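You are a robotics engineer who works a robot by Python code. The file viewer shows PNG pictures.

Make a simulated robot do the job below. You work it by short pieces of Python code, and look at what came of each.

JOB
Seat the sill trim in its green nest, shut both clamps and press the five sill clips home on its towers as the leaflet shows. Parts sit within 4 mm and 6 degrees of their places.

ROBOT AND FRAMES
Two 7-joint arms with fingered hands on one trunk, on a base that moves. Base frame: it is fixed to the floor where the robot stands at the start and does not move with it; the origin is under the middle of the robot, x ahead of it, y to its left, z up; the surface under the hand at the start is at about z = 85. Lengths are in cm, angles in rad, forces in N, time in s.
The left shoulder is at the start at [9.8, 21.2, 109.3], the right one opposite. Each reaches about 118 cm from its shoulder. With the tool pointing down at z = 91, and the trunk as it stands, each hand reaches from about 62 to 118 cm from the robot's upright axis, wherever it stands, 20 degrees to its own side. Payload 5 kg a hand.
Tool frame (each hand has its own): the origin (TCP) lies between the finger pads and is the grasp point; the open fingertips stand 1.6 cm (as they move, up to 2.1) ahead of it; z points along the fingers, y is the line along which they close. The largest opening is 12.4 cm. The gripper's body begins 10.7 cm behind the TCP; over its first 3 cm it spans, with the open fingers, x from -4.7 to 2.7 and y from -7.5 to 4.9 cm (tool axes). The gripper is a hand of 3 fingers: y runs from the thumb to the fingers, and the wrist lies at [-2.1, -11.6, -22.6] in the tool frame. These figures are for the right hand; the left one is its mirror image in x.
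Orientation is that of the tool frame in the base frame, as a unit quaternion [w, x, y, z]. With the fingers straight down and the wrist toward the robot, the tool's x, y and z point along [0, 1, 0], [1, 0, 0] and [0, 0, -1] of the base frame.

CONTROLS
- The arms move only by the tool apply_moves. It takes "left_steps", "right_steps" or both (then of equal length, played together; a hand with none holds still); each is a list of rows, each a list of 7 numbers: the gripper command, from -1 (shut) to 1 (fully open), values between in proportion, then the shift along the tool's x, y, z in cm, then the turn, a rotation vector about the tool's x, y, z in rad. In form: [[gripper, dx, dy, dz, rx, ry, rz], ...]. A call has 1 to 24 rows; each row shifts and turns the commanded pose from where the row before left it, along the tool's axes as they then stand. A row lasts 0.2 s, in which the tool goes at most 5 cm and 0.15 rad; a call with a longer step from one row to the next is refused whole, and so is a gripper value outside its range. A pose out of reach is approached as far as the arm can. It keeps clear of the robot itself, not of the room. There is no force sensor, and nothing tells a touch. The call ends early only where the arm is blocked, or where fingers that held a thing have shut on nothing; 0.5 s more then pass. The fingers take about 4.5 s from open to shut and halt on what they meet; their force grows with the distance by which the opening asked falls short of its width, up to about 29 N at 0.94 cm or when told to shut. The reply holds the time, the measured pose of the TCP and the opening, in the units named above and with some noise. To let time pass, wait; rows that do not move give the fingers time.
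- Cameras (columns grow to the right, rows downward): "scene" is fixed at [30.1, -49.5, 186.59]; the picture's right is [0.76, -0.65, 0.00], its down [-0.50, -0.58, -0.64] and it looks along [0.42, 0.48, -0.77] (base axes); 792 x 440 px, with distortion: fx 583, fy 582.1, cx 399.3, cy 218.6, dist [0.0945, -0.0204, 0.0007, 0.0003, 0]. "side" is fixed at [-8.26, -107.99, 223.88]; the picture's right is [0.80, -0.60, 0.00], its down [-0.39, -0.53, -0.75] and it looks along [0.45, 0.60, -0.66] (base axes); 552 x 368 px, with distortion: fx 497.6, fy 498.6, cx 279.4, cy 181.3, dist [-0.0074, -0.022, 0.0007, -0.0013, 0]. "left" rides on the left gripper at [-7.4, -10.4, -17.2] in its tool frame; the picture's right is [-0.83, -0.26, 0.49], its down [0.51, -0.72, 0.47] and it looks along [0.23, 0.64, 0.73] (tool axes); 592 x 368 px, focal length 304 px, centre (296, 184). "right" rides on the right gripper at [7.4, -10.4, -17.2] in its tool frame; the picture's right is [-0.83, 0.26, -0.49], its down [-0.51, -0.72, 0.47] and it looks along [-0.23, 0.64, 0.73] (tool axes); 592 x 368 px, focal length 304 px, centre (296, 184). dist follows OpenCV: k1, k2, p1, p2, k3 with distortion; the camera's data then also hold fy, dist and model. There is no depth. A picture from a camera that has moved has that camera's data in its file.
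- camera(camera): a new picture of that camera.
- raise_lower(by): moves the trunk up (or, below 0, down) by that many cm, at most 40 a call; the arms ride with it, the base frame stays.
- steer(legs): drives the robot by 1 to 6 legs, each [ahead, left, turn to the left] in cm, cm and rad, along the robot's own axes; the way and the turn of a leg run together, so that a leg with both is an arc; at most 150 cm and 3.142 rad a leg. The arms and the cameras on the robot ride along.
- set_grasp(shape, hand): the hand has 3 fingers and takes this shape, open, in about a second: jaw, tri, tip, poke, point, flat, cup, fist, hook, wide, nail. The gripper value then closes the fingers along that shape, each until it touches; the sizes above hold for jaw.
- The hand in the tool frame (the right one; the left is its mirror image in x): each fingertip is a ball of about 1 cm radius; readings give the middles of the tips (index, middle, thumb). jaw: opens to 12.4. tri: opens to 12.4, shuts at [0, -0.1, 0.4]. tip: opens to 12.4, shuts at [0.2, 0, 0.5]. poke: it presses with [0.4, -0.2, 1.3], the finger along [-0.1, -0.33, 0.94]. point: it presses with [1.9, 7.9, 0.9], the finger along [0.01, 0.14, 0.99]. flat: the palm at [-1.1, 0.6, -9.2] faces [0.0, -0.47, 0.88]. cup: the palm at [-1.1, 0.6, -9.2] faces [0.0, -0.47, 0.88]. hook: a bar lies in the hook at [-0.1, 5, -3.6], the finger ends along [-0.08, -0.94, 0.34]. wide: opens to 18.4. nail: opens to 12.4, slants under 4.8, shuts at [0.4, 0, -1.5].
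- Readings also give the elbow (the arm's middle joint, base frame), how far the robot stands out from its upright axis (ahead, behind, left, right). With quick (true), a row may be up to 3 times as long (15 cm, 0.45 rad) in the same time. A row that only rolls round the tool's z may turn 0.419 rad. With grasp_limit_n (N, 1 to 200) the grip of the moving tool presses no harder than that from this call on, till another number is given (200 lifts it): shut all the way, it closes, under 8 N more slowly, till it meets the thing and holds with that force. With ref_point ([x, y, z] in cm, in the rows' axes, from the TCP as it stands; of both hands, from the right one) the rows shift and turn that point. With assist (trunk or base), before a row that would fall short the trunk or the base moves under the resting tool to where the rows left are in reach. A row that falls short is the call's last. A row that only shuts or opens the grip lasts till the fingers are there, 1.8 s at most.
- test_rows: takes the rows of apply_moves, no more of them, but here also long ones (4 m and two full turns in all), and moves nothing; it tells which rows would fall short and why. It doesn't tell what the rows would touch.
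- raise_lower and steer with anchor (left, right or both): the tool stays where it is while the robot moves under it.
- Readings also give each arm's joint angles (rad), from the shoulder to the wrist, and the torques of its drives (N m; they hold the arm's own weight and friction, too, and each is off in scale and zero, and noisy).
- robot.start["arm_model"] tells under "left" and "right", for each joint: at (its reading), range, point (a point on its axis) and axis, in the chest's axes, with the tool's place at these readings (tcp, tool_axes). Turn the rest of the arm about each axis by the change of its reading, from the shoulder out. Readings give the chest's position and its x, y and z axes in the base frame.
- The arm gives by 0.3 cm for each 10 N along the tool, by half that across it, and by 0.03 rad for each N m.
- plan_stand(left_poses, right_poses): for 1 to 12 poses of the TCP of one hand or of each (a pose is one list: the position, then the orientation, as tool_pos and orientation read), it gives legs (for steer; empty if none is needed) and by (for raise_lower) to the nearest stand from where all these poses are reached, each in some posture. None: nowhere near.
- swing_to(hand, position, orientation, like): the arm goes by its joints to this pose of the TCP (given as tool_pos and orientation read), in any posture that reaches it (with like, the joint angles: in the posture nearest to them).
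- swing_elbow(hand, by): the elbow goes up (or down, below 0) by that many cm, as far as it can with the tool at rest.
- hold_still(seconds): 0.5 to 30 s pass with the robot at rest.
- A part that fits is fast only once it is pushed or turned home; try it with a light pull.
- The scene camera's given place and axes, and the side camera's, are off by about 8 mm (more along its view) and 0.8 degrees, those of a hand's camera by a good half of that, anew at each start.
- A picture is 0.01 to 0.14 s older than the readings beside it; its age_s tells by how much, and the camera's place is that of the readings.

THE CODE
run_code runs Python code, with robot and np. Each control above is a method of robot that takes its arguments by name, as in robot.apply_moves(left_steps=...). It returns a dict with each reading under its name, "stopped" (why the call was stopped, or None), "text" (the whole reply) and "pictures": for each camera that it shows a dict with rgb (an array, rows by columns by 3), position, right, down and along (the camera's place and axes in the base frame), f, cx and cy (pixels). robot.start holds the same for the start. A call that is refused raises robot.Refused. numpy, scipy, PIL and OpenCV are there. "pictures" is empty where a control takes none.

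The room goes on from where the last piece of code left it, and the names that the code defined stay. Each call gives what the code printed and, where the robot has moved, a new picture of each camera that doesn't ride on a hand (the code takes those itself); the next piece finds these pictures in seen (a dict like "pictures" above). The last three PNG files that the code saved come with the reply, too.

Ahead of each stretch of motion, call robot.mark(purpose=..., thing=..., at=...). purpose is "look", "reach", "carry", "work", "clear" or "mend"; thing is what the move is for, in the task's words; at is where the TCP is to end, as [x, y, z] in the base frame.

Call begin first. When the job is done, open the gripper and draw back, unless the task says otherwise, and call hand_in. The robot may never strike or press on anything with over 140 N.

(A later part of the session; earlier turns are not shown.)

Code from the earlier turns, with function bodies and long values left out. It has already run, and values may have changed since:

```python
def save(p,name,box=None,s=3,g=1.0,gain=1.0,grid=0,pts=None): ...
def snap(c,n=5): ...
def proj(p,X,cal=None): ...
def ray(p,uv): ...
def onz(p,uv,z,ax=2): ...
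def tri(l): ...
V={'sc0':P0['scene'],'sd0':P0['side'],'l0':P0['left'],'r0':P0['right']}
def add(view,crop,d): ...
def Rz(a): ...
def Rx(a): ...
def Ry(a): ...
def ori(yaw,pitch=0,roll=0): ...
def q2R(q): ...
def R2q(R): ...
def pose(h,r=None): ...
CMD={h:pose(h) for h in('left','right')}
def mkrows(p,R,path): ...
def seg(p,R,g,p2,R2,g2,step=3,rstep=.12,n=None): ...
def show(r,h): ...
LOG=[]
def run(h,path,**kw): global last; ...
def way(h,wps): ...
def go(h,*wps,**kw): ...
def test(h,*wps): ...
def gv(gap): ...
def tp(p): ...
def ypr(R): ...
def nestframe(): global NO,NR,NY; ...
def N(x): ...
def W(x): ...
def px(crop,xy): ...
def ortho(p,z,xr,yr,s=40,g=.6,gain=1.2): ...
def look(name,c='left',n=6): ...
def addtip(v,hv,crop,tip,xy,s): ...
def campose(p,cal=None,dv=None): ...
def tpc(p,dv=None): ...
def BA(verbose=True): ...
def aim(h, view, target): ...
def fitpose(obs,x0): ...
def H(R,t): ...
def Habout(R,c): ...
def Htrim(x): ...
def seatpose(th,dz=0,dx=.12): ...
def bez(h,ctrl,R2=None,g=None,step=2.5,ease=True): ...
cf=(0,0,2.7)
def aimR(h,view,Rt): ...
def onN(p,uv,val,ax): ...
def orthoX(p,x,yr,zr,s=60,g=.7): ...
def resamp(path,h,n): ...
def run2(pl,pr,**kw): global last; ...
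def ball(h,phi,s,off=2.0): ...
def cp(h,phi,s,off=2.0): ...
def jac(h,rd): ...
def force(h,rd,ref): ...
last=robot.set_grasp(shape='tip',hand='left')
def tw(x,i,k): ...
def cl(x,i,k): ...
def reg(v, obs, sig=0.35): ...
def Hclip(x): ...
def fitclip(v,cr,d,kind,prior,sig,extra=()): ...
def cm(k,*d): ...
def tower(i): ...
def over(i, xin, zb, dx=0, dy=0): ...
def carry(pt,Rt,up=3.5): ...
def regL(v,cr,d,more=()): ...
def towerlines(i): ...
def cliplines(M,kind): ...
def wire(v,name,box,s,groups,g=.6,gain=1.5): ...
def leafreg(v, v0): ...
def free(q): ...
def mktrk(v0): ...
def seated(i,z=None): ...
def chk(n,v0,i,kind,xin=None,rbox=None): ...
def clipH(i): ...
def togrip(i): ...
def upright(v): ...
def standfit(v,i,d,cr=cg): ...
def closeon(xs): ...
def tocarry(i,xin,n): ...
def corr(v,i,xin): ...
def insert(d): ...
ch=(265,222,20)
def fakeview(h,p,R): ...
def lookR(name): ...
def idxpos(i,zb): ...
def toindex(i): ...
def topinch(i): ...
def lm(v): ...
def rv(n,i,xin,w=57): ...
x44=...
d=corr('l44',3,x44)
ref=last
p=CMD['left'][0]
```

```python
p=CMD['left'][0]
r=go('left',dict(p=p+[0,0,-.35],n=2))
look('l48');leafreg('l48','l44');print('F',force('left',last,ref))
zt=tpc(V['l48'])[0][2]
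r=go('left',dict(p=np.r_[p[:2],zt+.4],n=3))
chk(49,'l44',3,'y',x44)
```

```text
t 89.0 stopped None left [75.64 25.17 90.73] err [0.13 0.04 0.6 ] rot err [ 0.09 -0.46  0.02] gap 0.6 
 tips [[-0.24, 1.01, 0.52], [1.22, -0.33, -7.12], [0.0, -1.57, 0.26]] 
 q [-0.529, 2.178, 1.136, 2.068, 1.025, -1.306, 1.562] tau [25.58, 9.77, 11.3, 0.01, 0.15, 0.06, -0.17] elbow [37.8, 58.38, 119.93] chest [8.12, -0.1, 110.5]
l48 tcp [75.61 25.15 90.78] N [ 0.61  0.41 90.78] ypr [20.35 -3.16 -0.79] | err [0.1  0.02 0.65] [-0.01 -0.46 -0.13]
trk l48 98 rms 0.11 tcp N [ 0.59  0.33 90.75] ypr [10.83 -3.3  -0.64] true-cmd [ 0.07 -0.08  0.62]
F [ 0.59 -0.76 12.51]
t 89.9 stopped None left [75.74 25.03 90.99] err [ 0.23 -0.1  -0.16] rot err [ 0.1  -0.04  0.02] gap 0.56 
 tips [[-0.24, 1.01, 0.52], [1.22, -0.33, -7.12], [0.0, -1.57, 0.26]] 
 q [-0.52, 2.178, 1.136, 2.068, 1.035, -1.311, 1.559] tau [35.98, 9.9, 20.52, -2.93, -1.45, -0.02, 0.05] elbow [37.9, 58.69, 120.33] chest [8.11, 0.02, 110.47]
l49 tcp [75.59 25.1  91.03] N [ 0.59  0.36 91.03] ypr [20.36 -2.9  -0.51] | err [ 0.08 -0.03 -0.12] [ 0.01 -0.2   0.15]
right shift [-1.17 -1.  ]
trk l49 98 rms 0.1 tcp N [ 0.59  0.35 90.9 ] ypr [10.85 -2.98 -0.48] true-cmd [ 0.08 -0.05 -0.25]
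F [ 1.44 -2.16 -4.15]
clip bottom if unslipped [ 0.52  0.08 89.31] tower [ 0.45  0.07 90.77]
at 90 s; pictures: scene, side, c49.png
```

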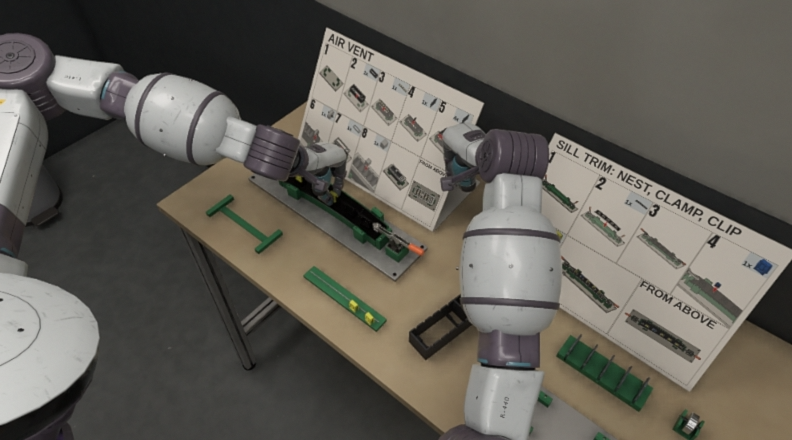

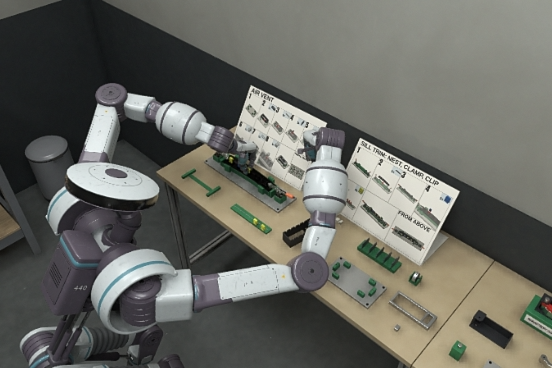

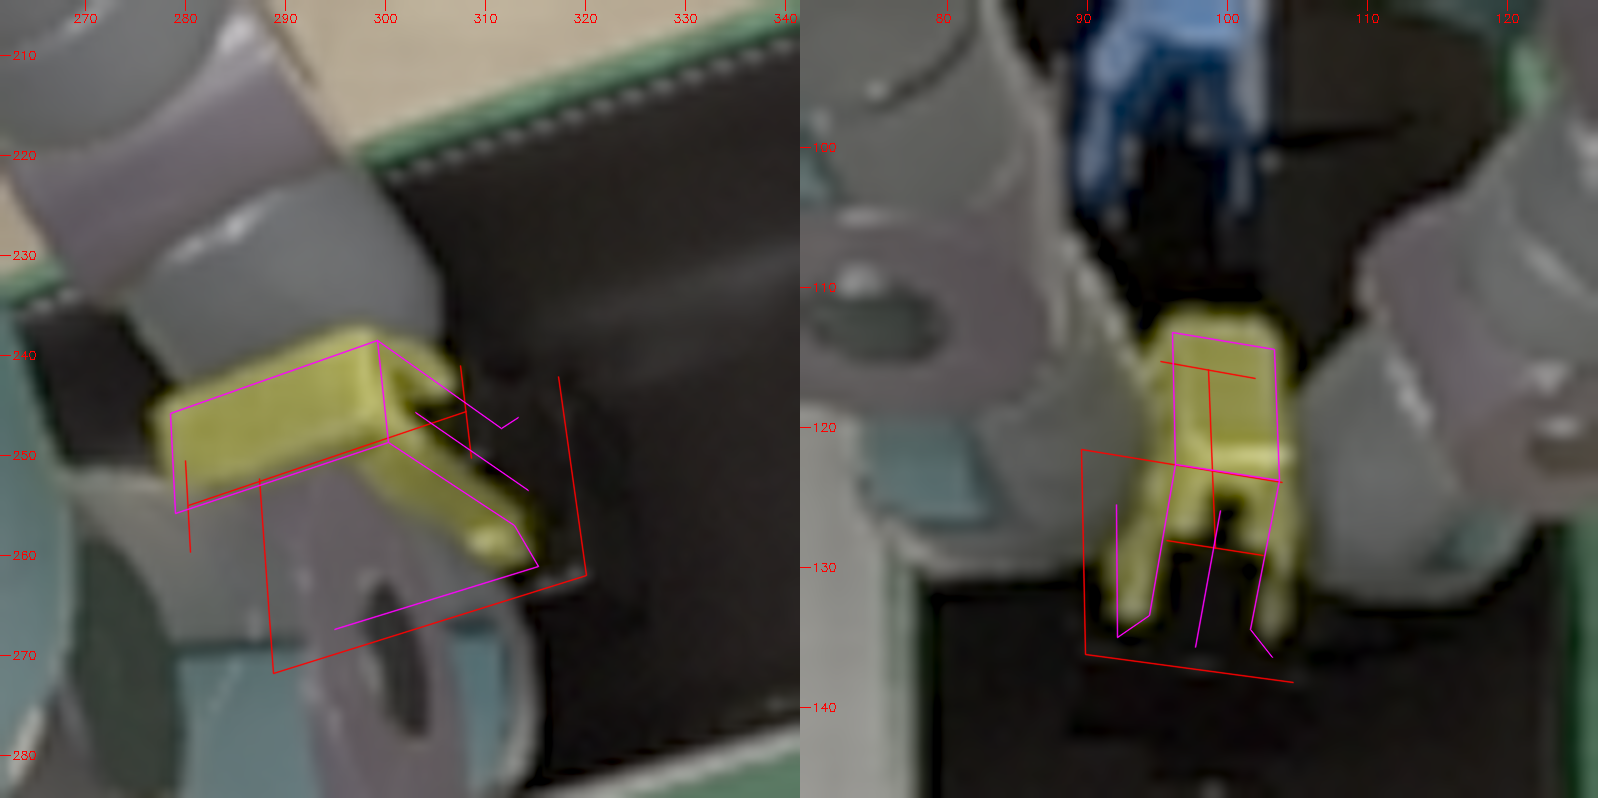

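```python
L=[l for l in LOG if l[0]=='left']
for i in range(len(L)-32,len(L)):
    a,b=L[i-1],L[i]
    print(i,round(b[2].get('time',b[2].get('t',0)),1) if isinstance(b[2].get('time',0),float) else '', 'dcmd',NR.T@(b[1][0]-a[1][0]),'dF',force('left',b[2],a[2]))
print([k for k in L[-1][2]])
print([k for k in robot.camera(camera='left')])
```

```text
15  dcmd [0. 0. 0.] dF [ 0.19 -4.6  -6.32]
16  dcmd [0.  0.  2.3] dF [-1.17  0.43  1.  ]
17  dcmd [-1.8  -0.2  -0.78] dF [ 0.68  1.39 11.68]
18  dcmd [ 0.    0.   -0.55] dF [-1.92 -0.16  9.03]
19  dcmd [ 2.02  0.17 -0.5 ] dF [  2.99  -1.6  -20.68]
20  dcmd [0.   0.   0.35] dF [ 1.16 -0.31 -3.52]
21  dcmd [0.  0.  2.2] dF [-3.68 -0.02  2.68]
22  dcmd [-16.25 -13.2   -6.39] dF [ 0.5  -1.91  0.83]
23  dcmd [ 0.02  0.16 -0.  ] dF [ 0.81 -0.66 -0.5 ]
24  dcmd [15.82 17.86  5.77] dF [-0.97  2.48 -1.73]
25  dcmd [-0.1  -0.04 -1.26] dF [1.34 0.92 4.47]
26  dcmd [ 0.14  0.13 -0.05] dF [-1.58 -0.38  3.74]
27  dcmd [0.  0.  0.7] dF [ 1.75 -0.27 -9.99]
28  dcmd [ 0.14 -0.   -0.7 ] dF [-1.42  0.87  5.17]
29  dcmd [ 0.   -0.05 -0.55] dF [-0.82  1.52  1.78]
30  dcmd [-0.07 -0.2   1.19] dF [-0.43 -4.08 -5.74]
31  dcmd [ 0.08 -0.02 -0.38] dF [-0.06  0.66  0.06]
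32  dcmd [ 0.    0.   -0.45] dF [ 0.2   0.1  -0.08]
33  dcmd [-0.05 -0.05 -0.85] dF [-0.08  1.74  0.94]
34  dcmd [-2.05  0.08  1.99] dF [-0.48  0.1   4.04]
35  dcmd [ 0.05 -0.   -1.15] dF [-1.22  2.5  19.96]
36  dcmd [ 2.09  0.21 -0.47] dF [  1.21  -2.48 -24.66]
37  dcmd [0.   0.   0.35] dF [ 1.15 -0.27 -3.78]
38  dcmd [0.  0.  2.2] dF [-1.76  0.36  5.88]
39  dcmd [-16.22 -26.67  -6.34] dF [ 1.12 -3.7  -3.44]
40  dcmd [0. 0. 0.] dF [-0.19 -0.27 -0.22]
41  dcmd [16.6  16.69  5.9 ] dF [ 0.25  2.76 -3.01]
42  dcmd [ 0.28  0.13 -0.78] dF [-0.38  0.27  0.2 ]
43  dcmd [ 0.    0.09 -0.65] dF [-0.47 -0.23  0.65]
44  dcmd [-0.1   0.02 -1.5 ] dF [ 1.79 -0.69  9.29]
45  dcmd [ 0.    0.   -0.35] dF [-0.76  0.18  2.58]
46  dcmd [0.   0.   1.02] dF [  0.9   -1.41 -16.74]
['stopped', 'text', 'time_s', 'left_tool_pos', 'left_orientation', 'left_finger_gap', 'left_shape', 'left_fingertips', 'left_joint angles', 'left_joint torques', 'left_elbow', 'right_tool_pos', 'right_orientation', 'right_finger_gap', 'right_shape', 'right_fingertips', 'right_joint angles', 'right_joint torques', 'right_elbow', "left joints allow a turn about the tool's z of", 'trunk travel left (down, up)', 'robot x, y, heading', 'stands out', 'chest position', 'chest axes']
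['stopped', 'text', 'taken', 'pictures']
at 90 s; pictures: none, as the robot has not moved
```

```python
r=togrip(4)
look('l50');lookR('r50')
wire('r50','r.png',(70,50,130,150),10,[towerlines(1)+towerlines(3),cliplines(seated(1),'y')+cliplines(seated(3),'y')],gain=1.1)
wire('l50','l2.png',(250,200,350,300),12,[[],cliplines(clipH(4),'y')],g=.6,gain=1)
```

```text
t 92.0 stopped None left [75.62 25.03 93.41] err [ 0.11 -0.1   0.06] rot err [ 0.13 -0.21  0.12] gap 2.31 
 tips [[-0.17, 2.17, 0.63], [1.23, -0.54, -5.7], [-0.03, -2.32, 0.28]] 
 q [-0.487, 2.178, 1.145, 2.063, 1.075, -1.326, 1.534] tau [34.17, 12.02, 18.73, -2.85, -0.98, 0.24, 0.06] elbow [37.59, 58.74, 121.27] chest [8.05, -0.07, 110.46]
t 95.5 stopped None left [62.92  1.87 87.61] err [ 0.34 -0.04  0.1 ] rot err [-0.24 -0.09  0.09] gap 2.3 
 tips [[-0.17, 2.17, 0.63], [1.23, -0.54, -5.7], [-0.03, -2.32, 0.28]] 
 q [-0.752, 2.557, 1.36, 2.313, 0.911, -1.669, 1.977] tau [34.87, 2.2, 16.21, -0.91, -1.16, -0.26, 0.05] elbow [50.92, 44.66, 116.29] chest [8.23, 0.01, 110.37]
l50 tcp [62.89  1.79 87.57] N [-15.79 -20.53  87.57] ypr [13.41 -6.52 -1.03] | err [ 0.31 -0.13  0.06] [ 0.21 -0.08 -0.13]
right shift [-0.31 -0.68]
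at 96 s; pictures: scene, side, r.png, l2.png
```

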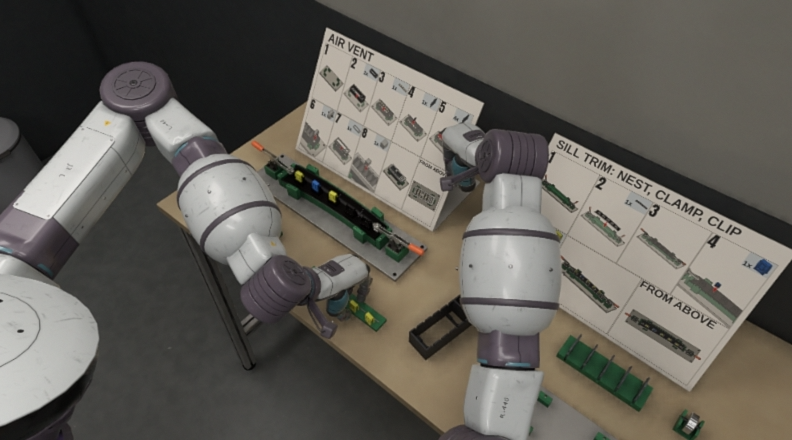

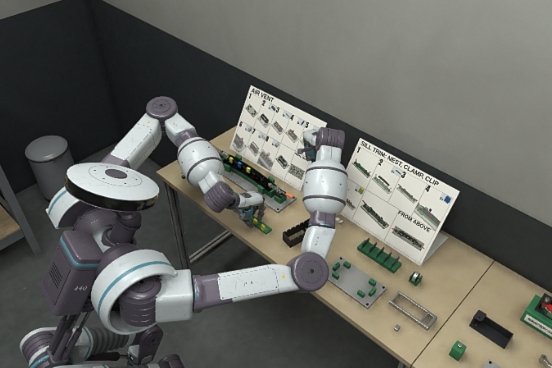

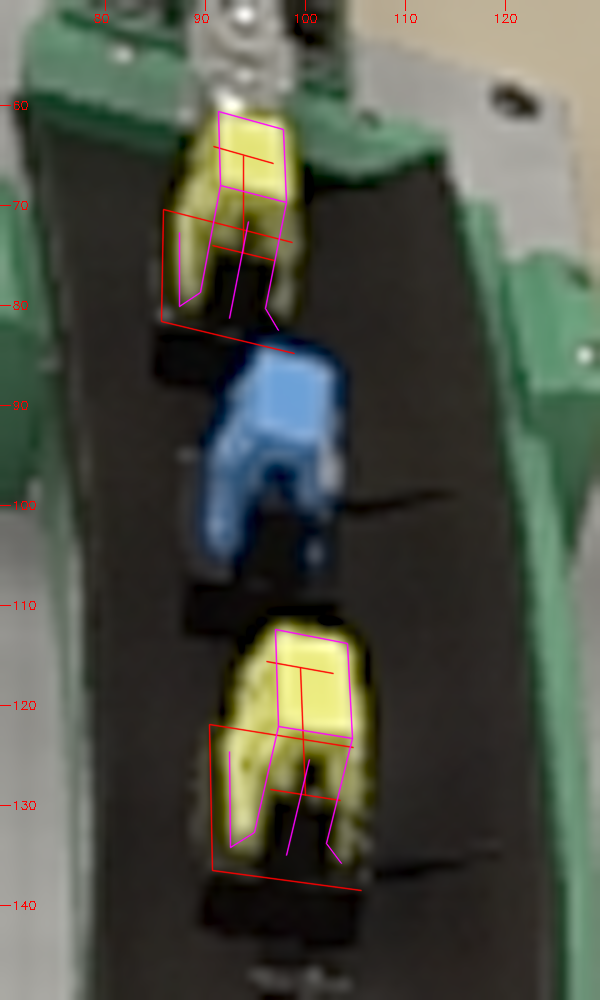

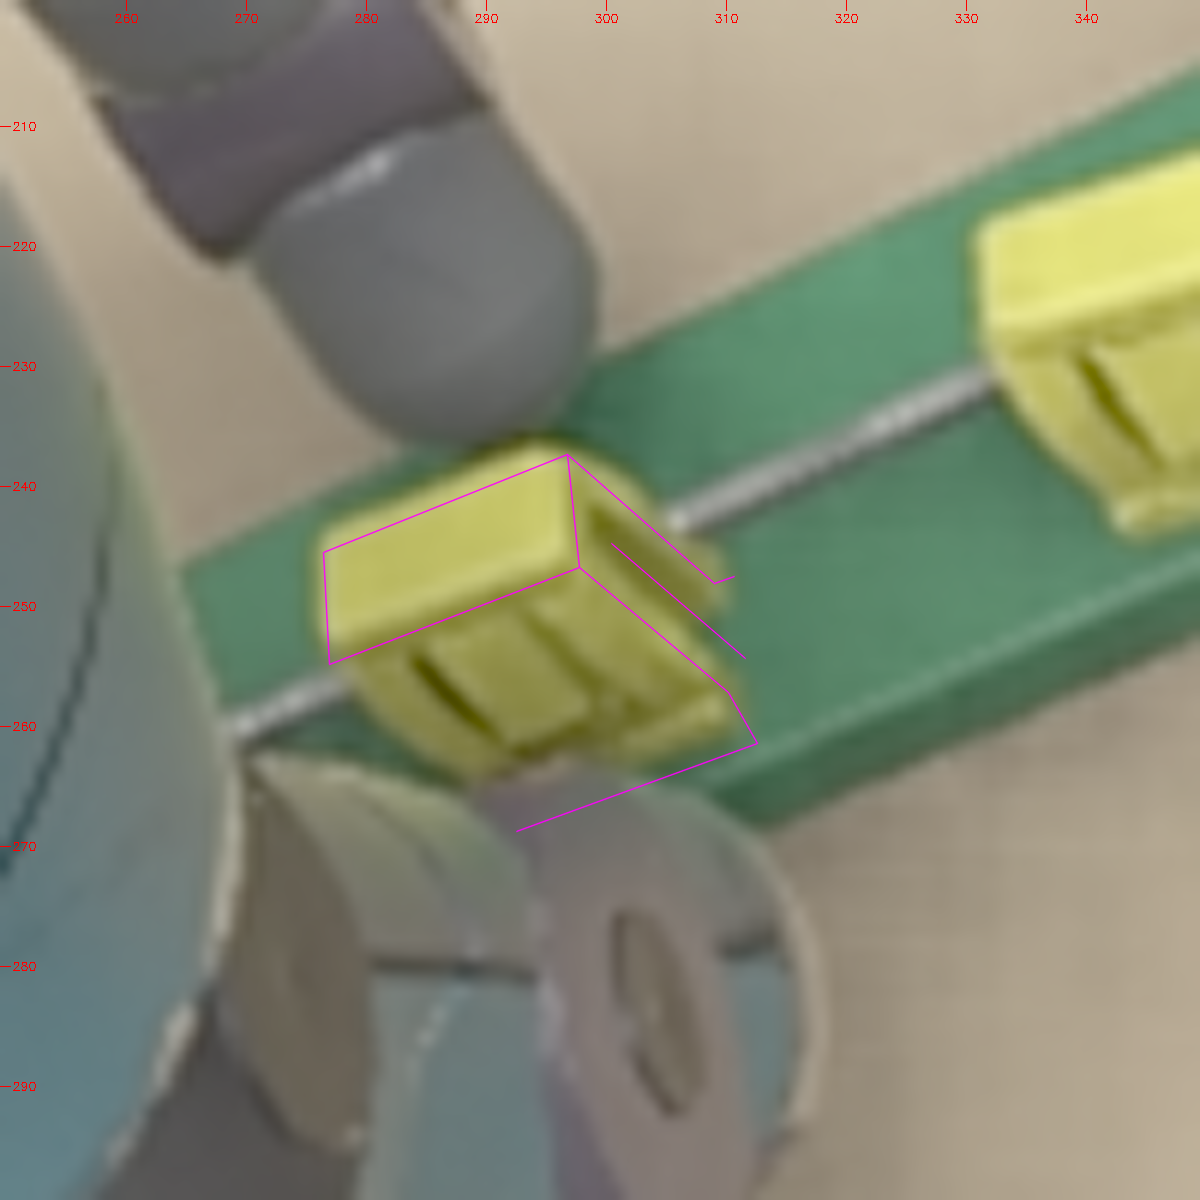

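```python
xs=standfit('l50',4,dict(TFL=(315,535),TFR=(558,435),TNR=(572,548),TNL=(325,642),yBNR=(742,722)))
r=closeon(xs)
look('l51')
a,R=tpc(V['l51'])
wire('l51','l2.png',(265,222,325,282),20,[[],cliplines(H(R,a)@Hclip(x44),'y')],g=.7,gain=1)
```

```text
stand [-15.52 -20.47  -4.92] was [-15.67 -20.51  -4.35] [ 0.  -0.2  0.   0.2 -0.3  0.1 -0.4  0.2  0.6 -0.3]
in hand [ 0.06  0.08 -1.82 -8.76  6.6   0.02]
shift [-0.09  0.23 -0.01]
t 97.8 stopped None left [62.69  2.08 87.43] err [ 0.2  -0.07 -0.07] rot err [-0.24 -0.09  0.09] gap 0.62 
 tips [[-0.27, 0.95, 0.48], [1.38, -0.47, -6.88], [0.03, -1.62, 0.39]] 
 q [-0.752, 2.552, 1.358, 2.318, 0.911, -1.669, 1.977] tau [35.36, 3.16, 16.57, -0.39, -1.21, -0.14, 0.0] elbow [50.82, 45.06, 116.24] chest [8.26, 0.01, 110.36]
l51 tcp [62.69  2.19 87.33] N [-15.92 -20.1   87.33] ypr [13.42 -6.55 -1.06] | err [ 0.2   0.05 -0.17] [ 0.22 -0.11 -0.15]
at 98 s; pictures: scene, side, l2.png
```

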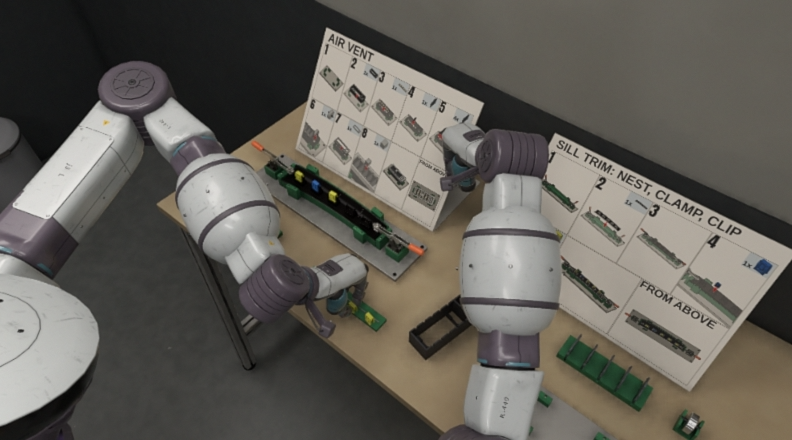

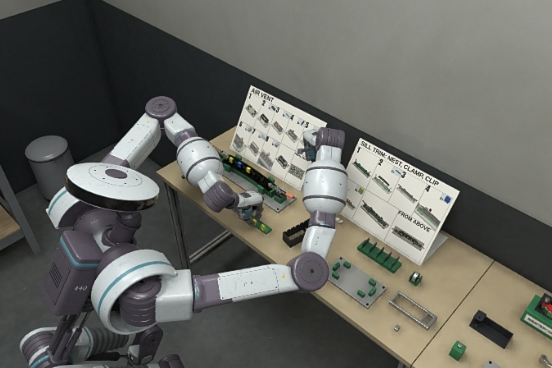

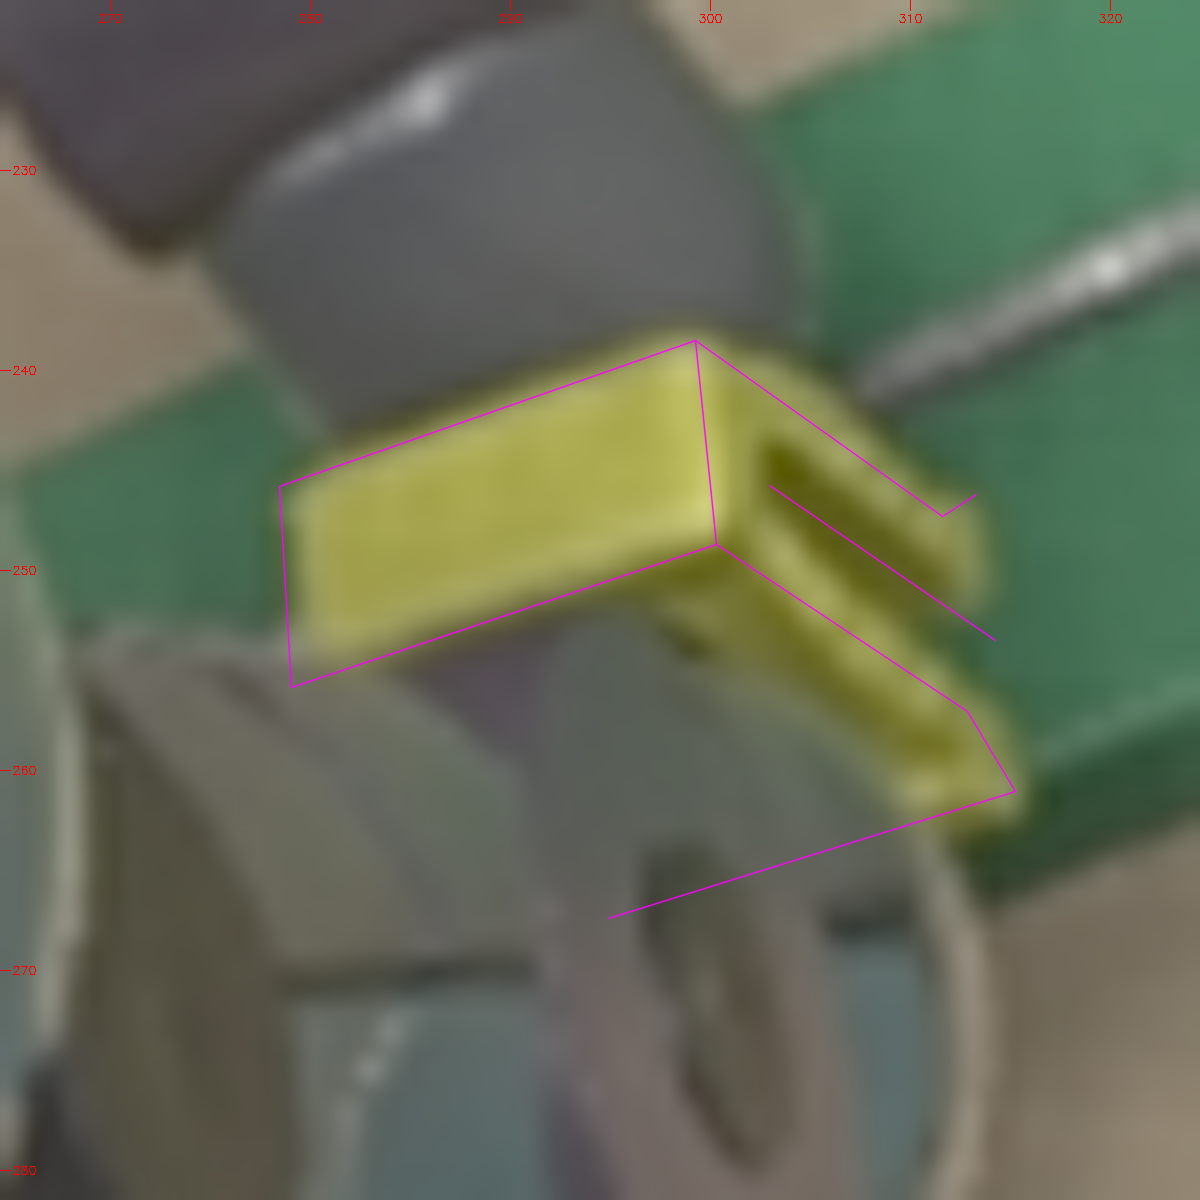

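```python
x51=x44+[0,0,0,0,1.2,.3]
tocarry(4,x51,52)
lm('l52')
import os;os.remove('l2.png')
cr=rv(52,4,x51,73);print(cr);os.remove('r.png')
save(V['l52'],'l3.png',box=(265,222,340,282),s=20,g=.6)
```

```text
t 100.6 stopped None left [76.33 20.08 93.28] err [0.14 0.16 0.09] rot err [-0.08 -0.22  0.01] gap 0.62 
 tips [[-0.27, 0.95, 0.48], [1.33, -0.36, -7.01], [0.03, -1.62, 0.39]] 
 q [-0.684, 2.253, 1.384, 2.04, 1.03, -1.477, 1.55] tau [35.89, 6.84, 18.66, -1.85, -1.16, 0.34, 0.07] elbow [41.86, 55.98, 117.03] chest [8.17, -0.07, 110.62]
l52 tcp [76.12 20.13 93.1 ] N [ 0.29 -4.63 93.1 ] ypr [20.84 -2.73 -0.02] | err [-0.07  0.2  -0.09] [ 0.08 -0.11 -0.15]
right shift [-1.01 -0.6 ]
{'D': (1448, 435), 'hL': (76, 865), 'hR': (1563, 306), 'pD': (1473, 403), 'padL': (236, 842), 'lfL': (397, 721), 'lfR': (1315, 337), 'bLn': (404, 946), 'bRn': (1543, 668), 'g1b': (566, 941), 'g2b': (1155, 807), 'e1': (368, 907), 'e2': (388, 822), 'g1a': (442, 939), 'g1c': (480, 924), 'B': (363, 805), 'g2a': (1026, 777), 'g2c': (1096, 764), 'g3a': (966, 545), 'g3c': (1025, 528), 'g4a': (454, 727), 'g4c': (488, 713), 'e3': (1256, 651), 'e4': (1216, 564), 'g2d': (1043, 825), 'bRl': (1367, 709), 'nRN': (1238, 709), 'g1d': (504, 964), 'nLF': (420, 777), 'nLN': (415, 935), 'lf1': (452, 589), 'lf2': (465, 668), 'lf3': (409, 619), 'T1NL': (441, 871), 'T1NR': (493, 857), 'T1rL': (416, 851), 'T1rR': (463, 836), 'T2NL': (550, 831), 'T2NR': (609, 814), 'T2rL': (525, 808), 'T2rR': (578, 791), 'T4NL': (827, 750), 'T4NR': (907, 726), 'T4rL': (808, 720), 'T4rR': (878, 698), 'T5NL': (996, 712), 'T5NR': (1091, 685), 'T5rL': (980, 678), 'T5rR': (1066, 652), 'T3NL': (677, 789), 'T3NR': (746, 769), 'T3rL': (654, 763), 'T3rR': (715, 744)}
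(np.int64(63), np.int64(110), 14)
at 101 s; pictures: scene, side, l.png, r0.png, l3.png
```

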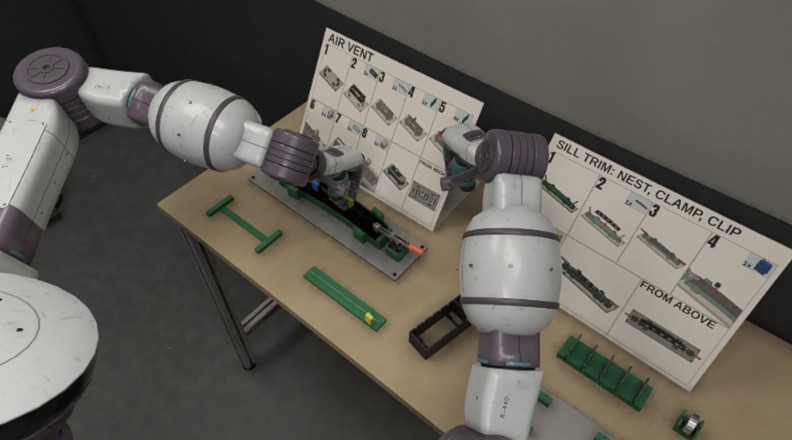

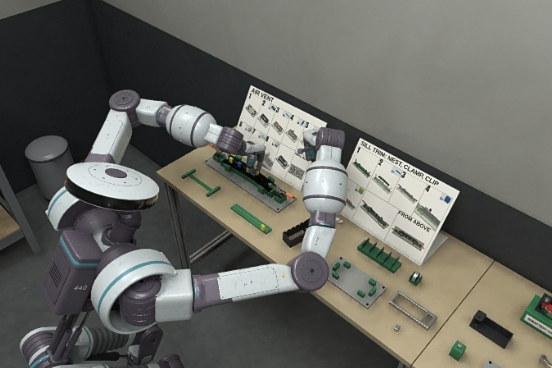

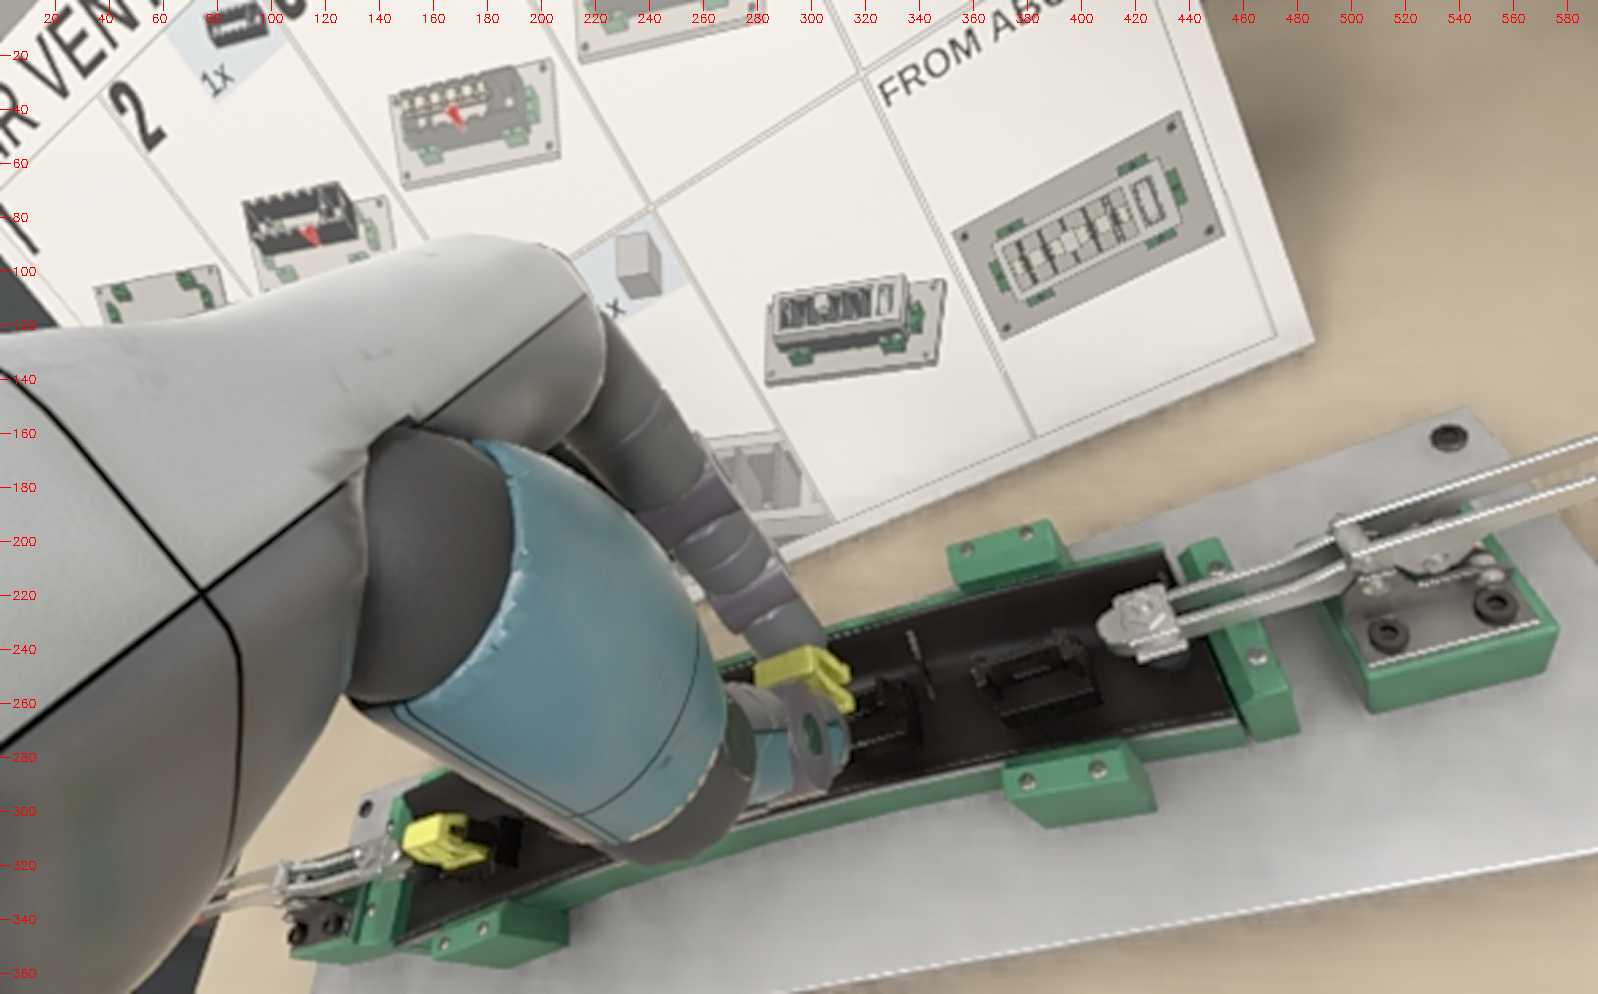

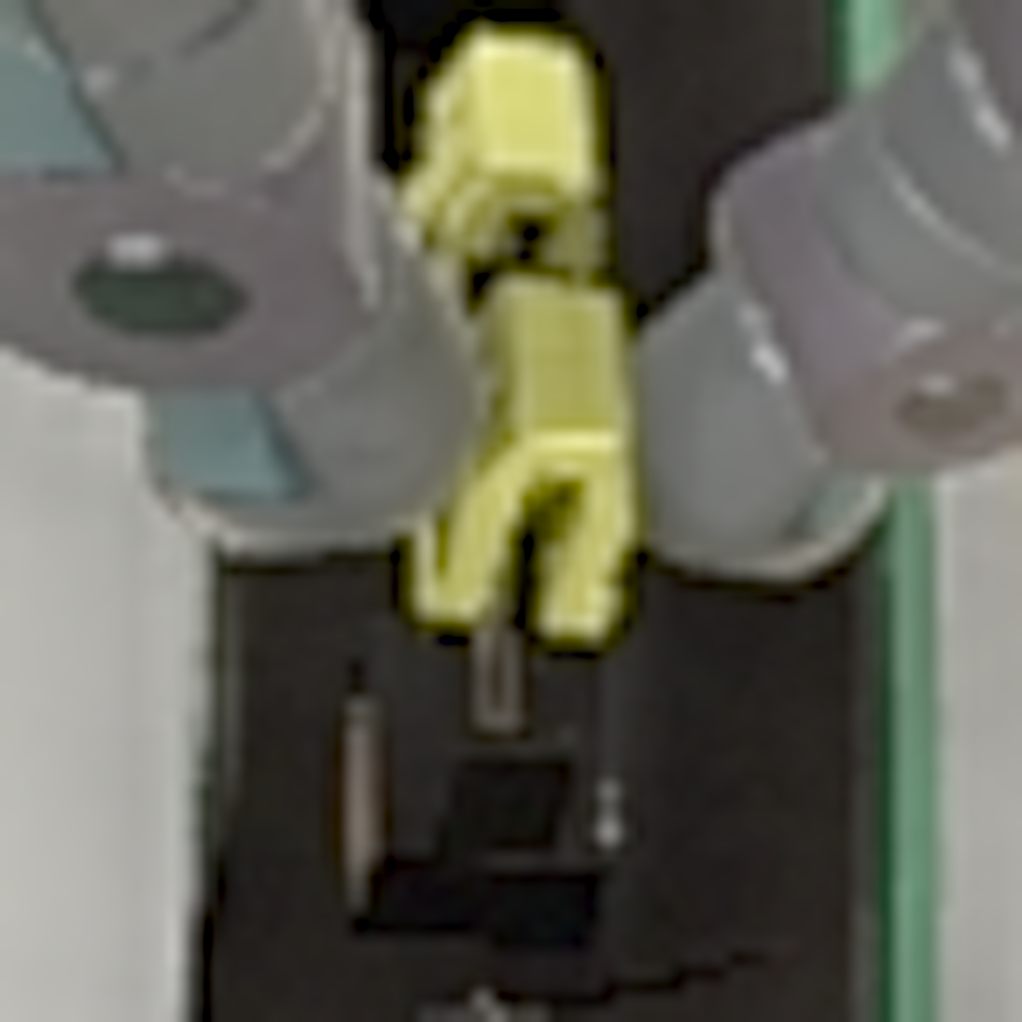

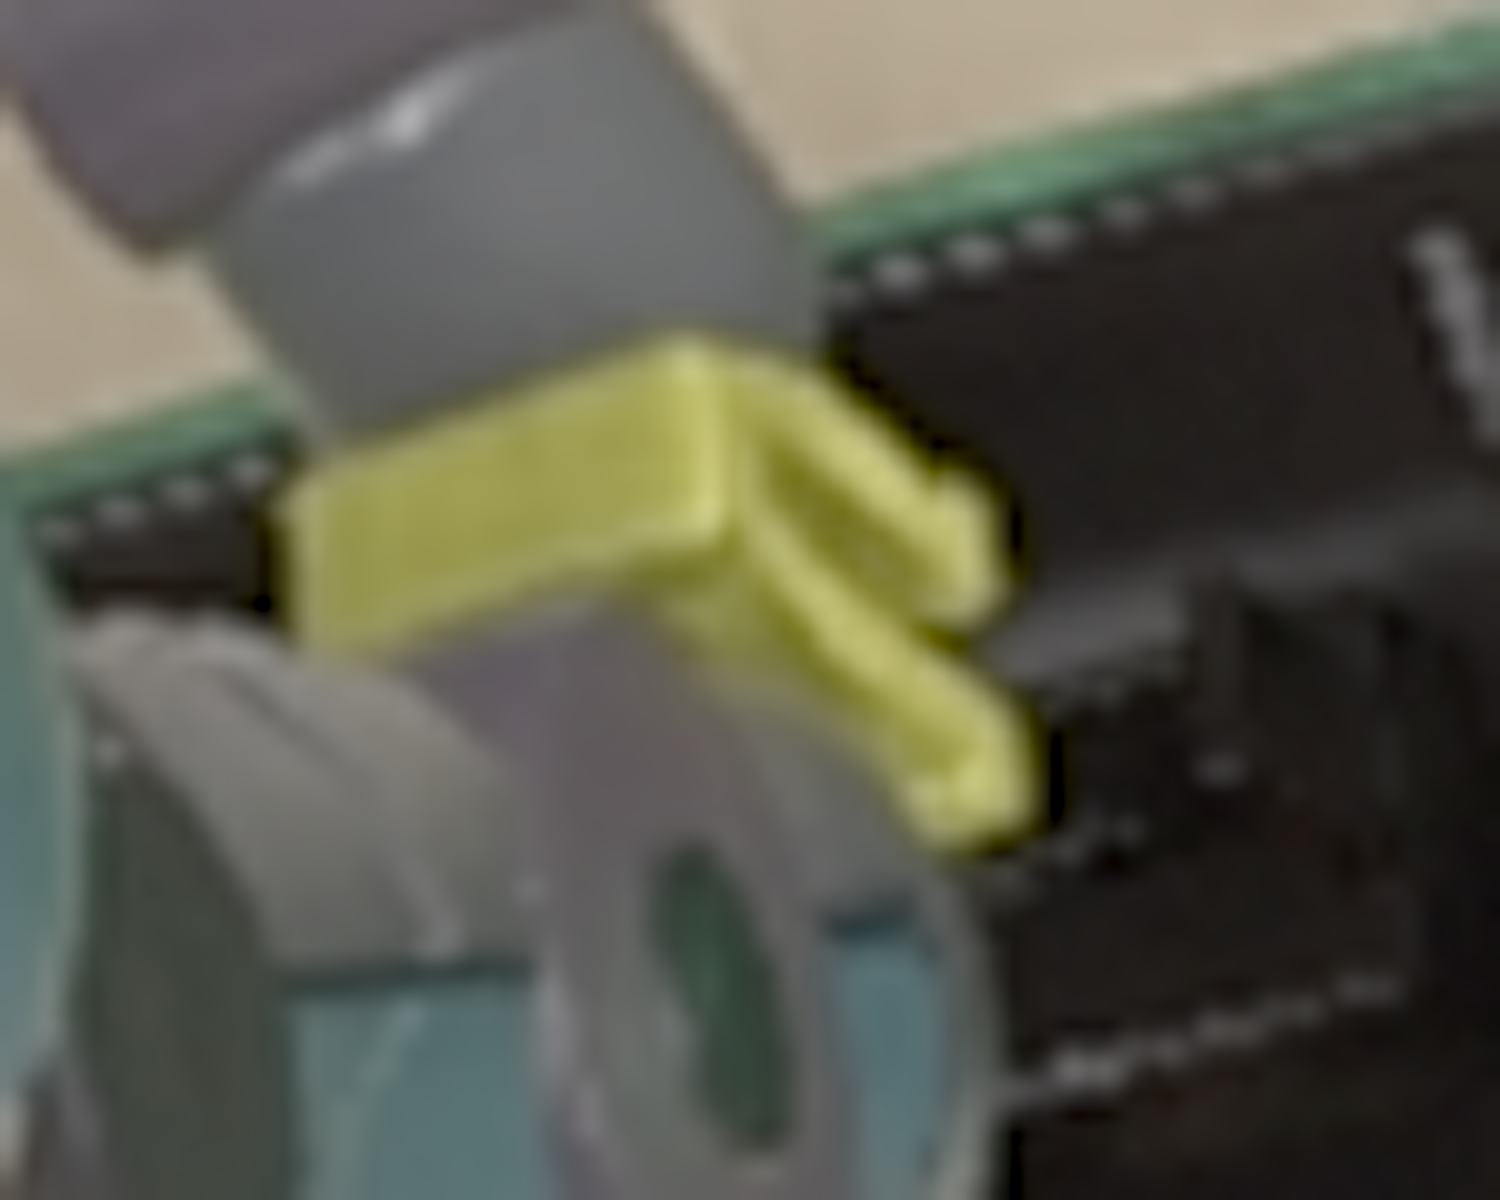

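```python
regL('l52',cf,dict(D=(1448,437),pD=(1471,405),lfR=(1315,341),bRn=(1544,672),g1b=(569,944),g2b=(1156,811),e1=(371,910),g1a=(445,944),g1c=(483,928),B=(366,808),g2a=(1027,781),g2c=(1097,769),g3a=(967,548),g3c=(1026,532),e3=(1257,655),e4=(1216,567),g2d=(1045,828),bRl=(1369,713),g1d=(506,968),T5NL=(998,715),T5NR=(1092,688)),[(ch,dict(T4NR=(1425,980)))])
mktrk('l52')
d52=dict(TFL=(290,490),TFR=(710,335),TNR=(722,530),TNL=(302,680),yBNR=(1040,822),yBFR=(992,495),yST=(765,460))
x52=fitclip('l52',ch,d52,'y',x51,np.array([.3,.3,.3,5,5,5]),extra=[('r52',cr,dict(MR=(510,632),SR=(558,478),TFR=(628,442),TNR=(512,435),TNL=(505,278),TFL=(622,288)))])
d=corr('l52',4,x52)
cr=rv(52,4,x52,73);os.remove('r0.png')
a,R=tpc(V['l52']);M=H(R,a)@Hclip(x52)
wire('l52','l.png',(270,220,345,285),16,[towerlines(4),cliplines(M,'y')],gain=1.3)
```

```text
reg l52 [ 0.07 -0.02  0.08] [ 0.11  0.06 -0.07] res px [ 0.   0.3  0.9  0.5  0.1 -0.3 -0.2 -0.2 -0.3  0.1  0.3 -0.2  0.   0.2 -0.1 -0.4 -0.1  0.  -0.1  0.3  0.1 -0.1  0.1 -0.3 -0.1  0.3  0.1 -0.  -0.1 -0.1  0.2
  0.2 -0.1  0.1 -0.4 -0.3  0.1  0.  -0.3  0.3  0.   0.2  0.  -0.7] 
  tcp N [ 0.36 -4.66 93.19] ypr [11.26 -2.71  0.11]
l52 clip in hand [ -0.23  -0.29  -1.54 -11.61   1.58  -1.1 ] sd [0.03 0.03 0.04 0.74 0.67 0.7 ] res [-0.2 -0.5 -0.4  0.  -0.   0.5 -0.3  0.1 -0.6 -2.3  0.7  2.5 -0.1 -1.   0.6  0.1 -0.3  0.3 -0.5  0.6 -0.5  0.2 -0.4  0.1 -0.6  0.5] 
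  in N: bottom [ 0.26 -4.97 91.63] ypr [-0.35 -1.06 -0.45]
to blade top [ 0.09 -0.1  -0.87] clip ypr [-0.35 -1.06 -0.45]
at 101 s; pictures: r.png, l.png
```

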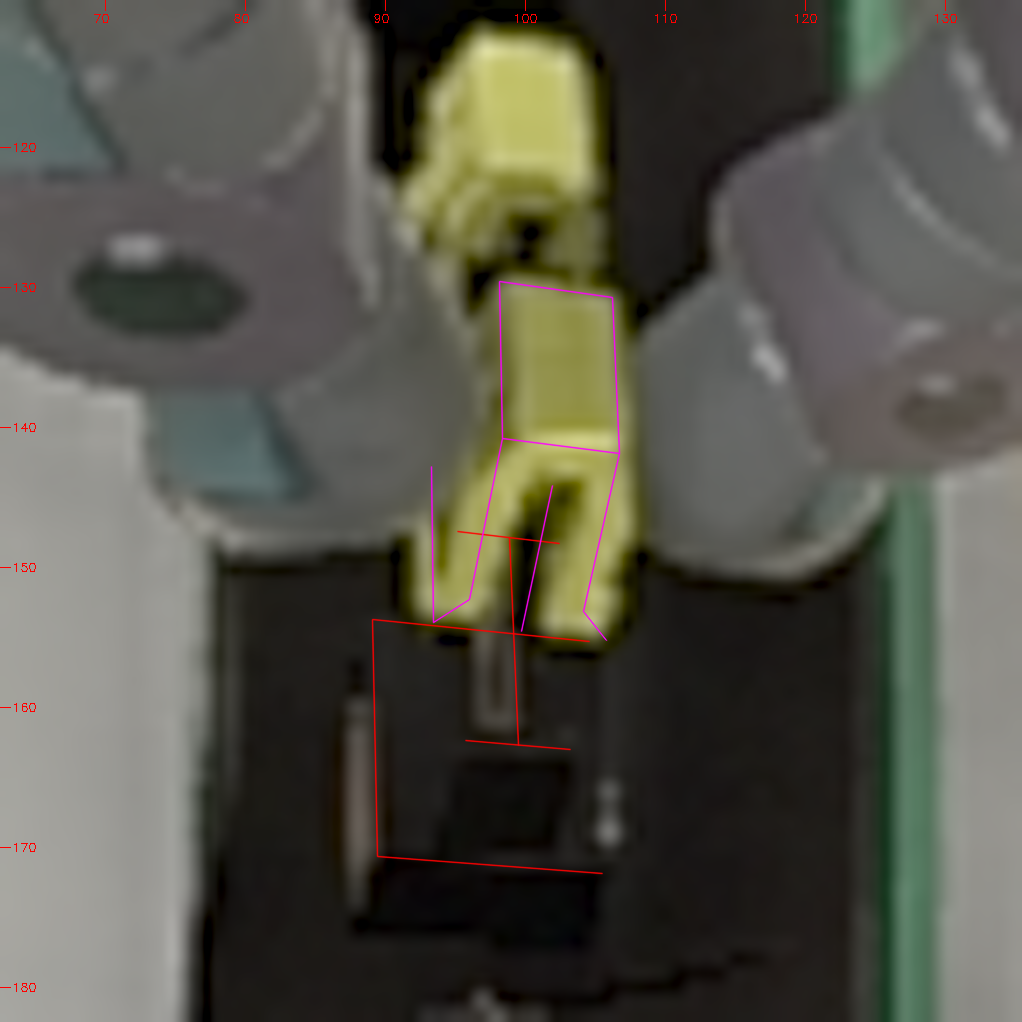

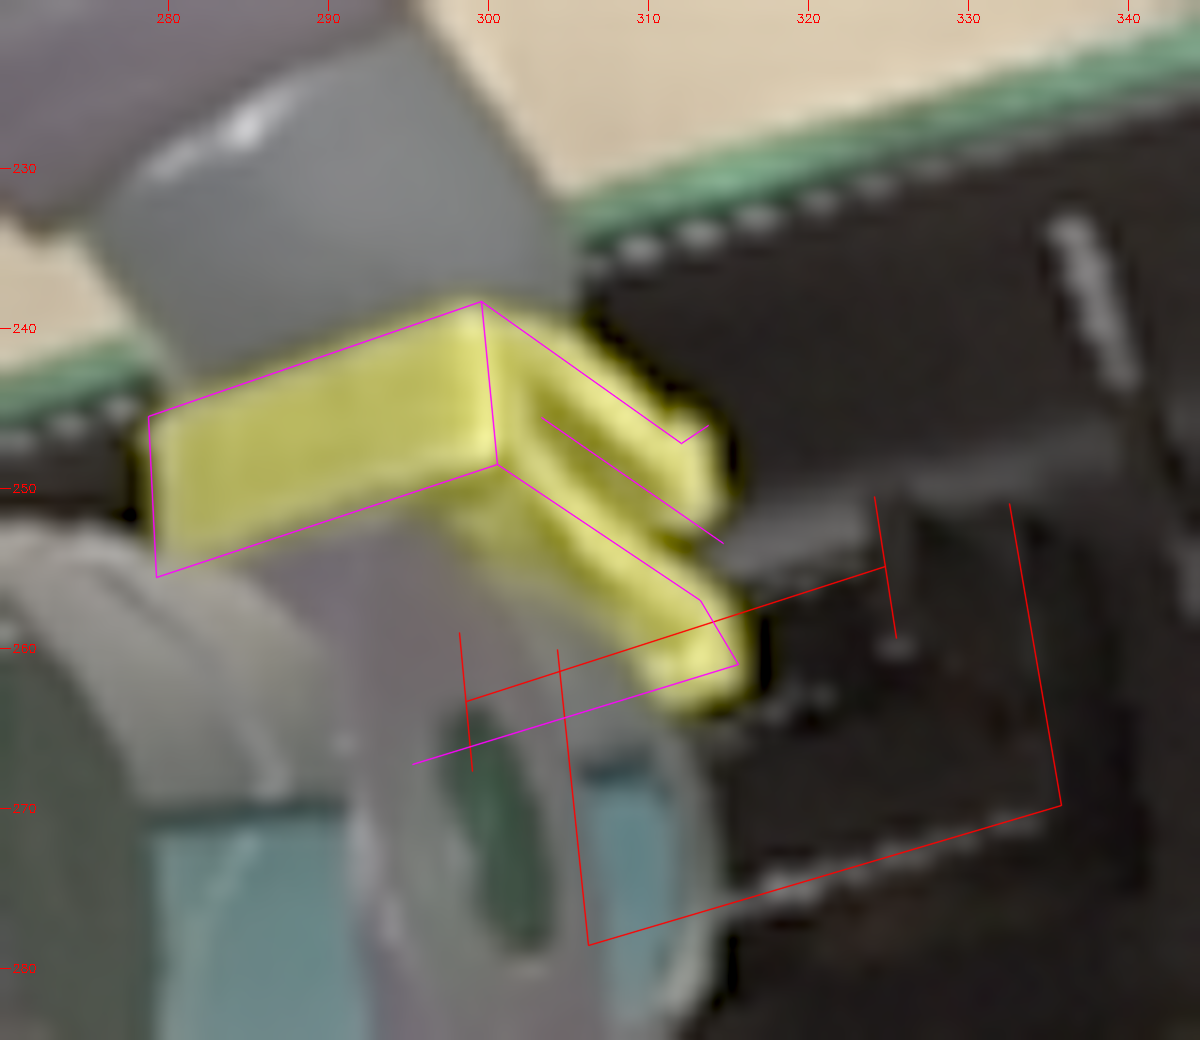

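```python
r=go('left',dict(p=CMD['left'][0]+NR@(d+[.05,.03,.15]),n=2))
ref=last
chk(53,'l52',4,'y',x52)
```

```text
t 101.5 stopped None left [76.39 19.95 92.45] err [ 0.05  0.08 -0.02] rot err [-0.14 -0.32 -0.06] gap 0.65 
 tips [[-0.27, 0.95, 0.48], [1.33, -0.36, -7.01], [0.03, -1.62, 0.39]] 
 q [-0.682, 2.255, 1.379, 2.04, 1.025, -1.473, 1.555] tau [36.95, 7.29, 19.67, -1.67, -1.21, 0.38, -0.06] elbow [41.75, 55.77, 116.69] chest [8.21, 0.06, 110.06]
l53 tcp [76.3  20.01 92.54] N [ 0.45 -4.78 92.54] ypr [20.66 -2.85 -0.05] | err [-0.04  0.13  0.07] [-0.1  -0.23 -0.18]
right shift [-0.19 -1.19]
trk l53 109 rms 0.07 tcp N [ 0.48 -4.81 92.42] ypr [11.23 -2.88  0.12] true-cmd [ 0.02  0.11 -0.05]
F [0. 0. 0.]
clip bottom if unslipped [ 0.39 -5.12 90.87] tower [ 0.35 -5.08 90.77]
at 101 s; pictures: scene, side, c53.png
```

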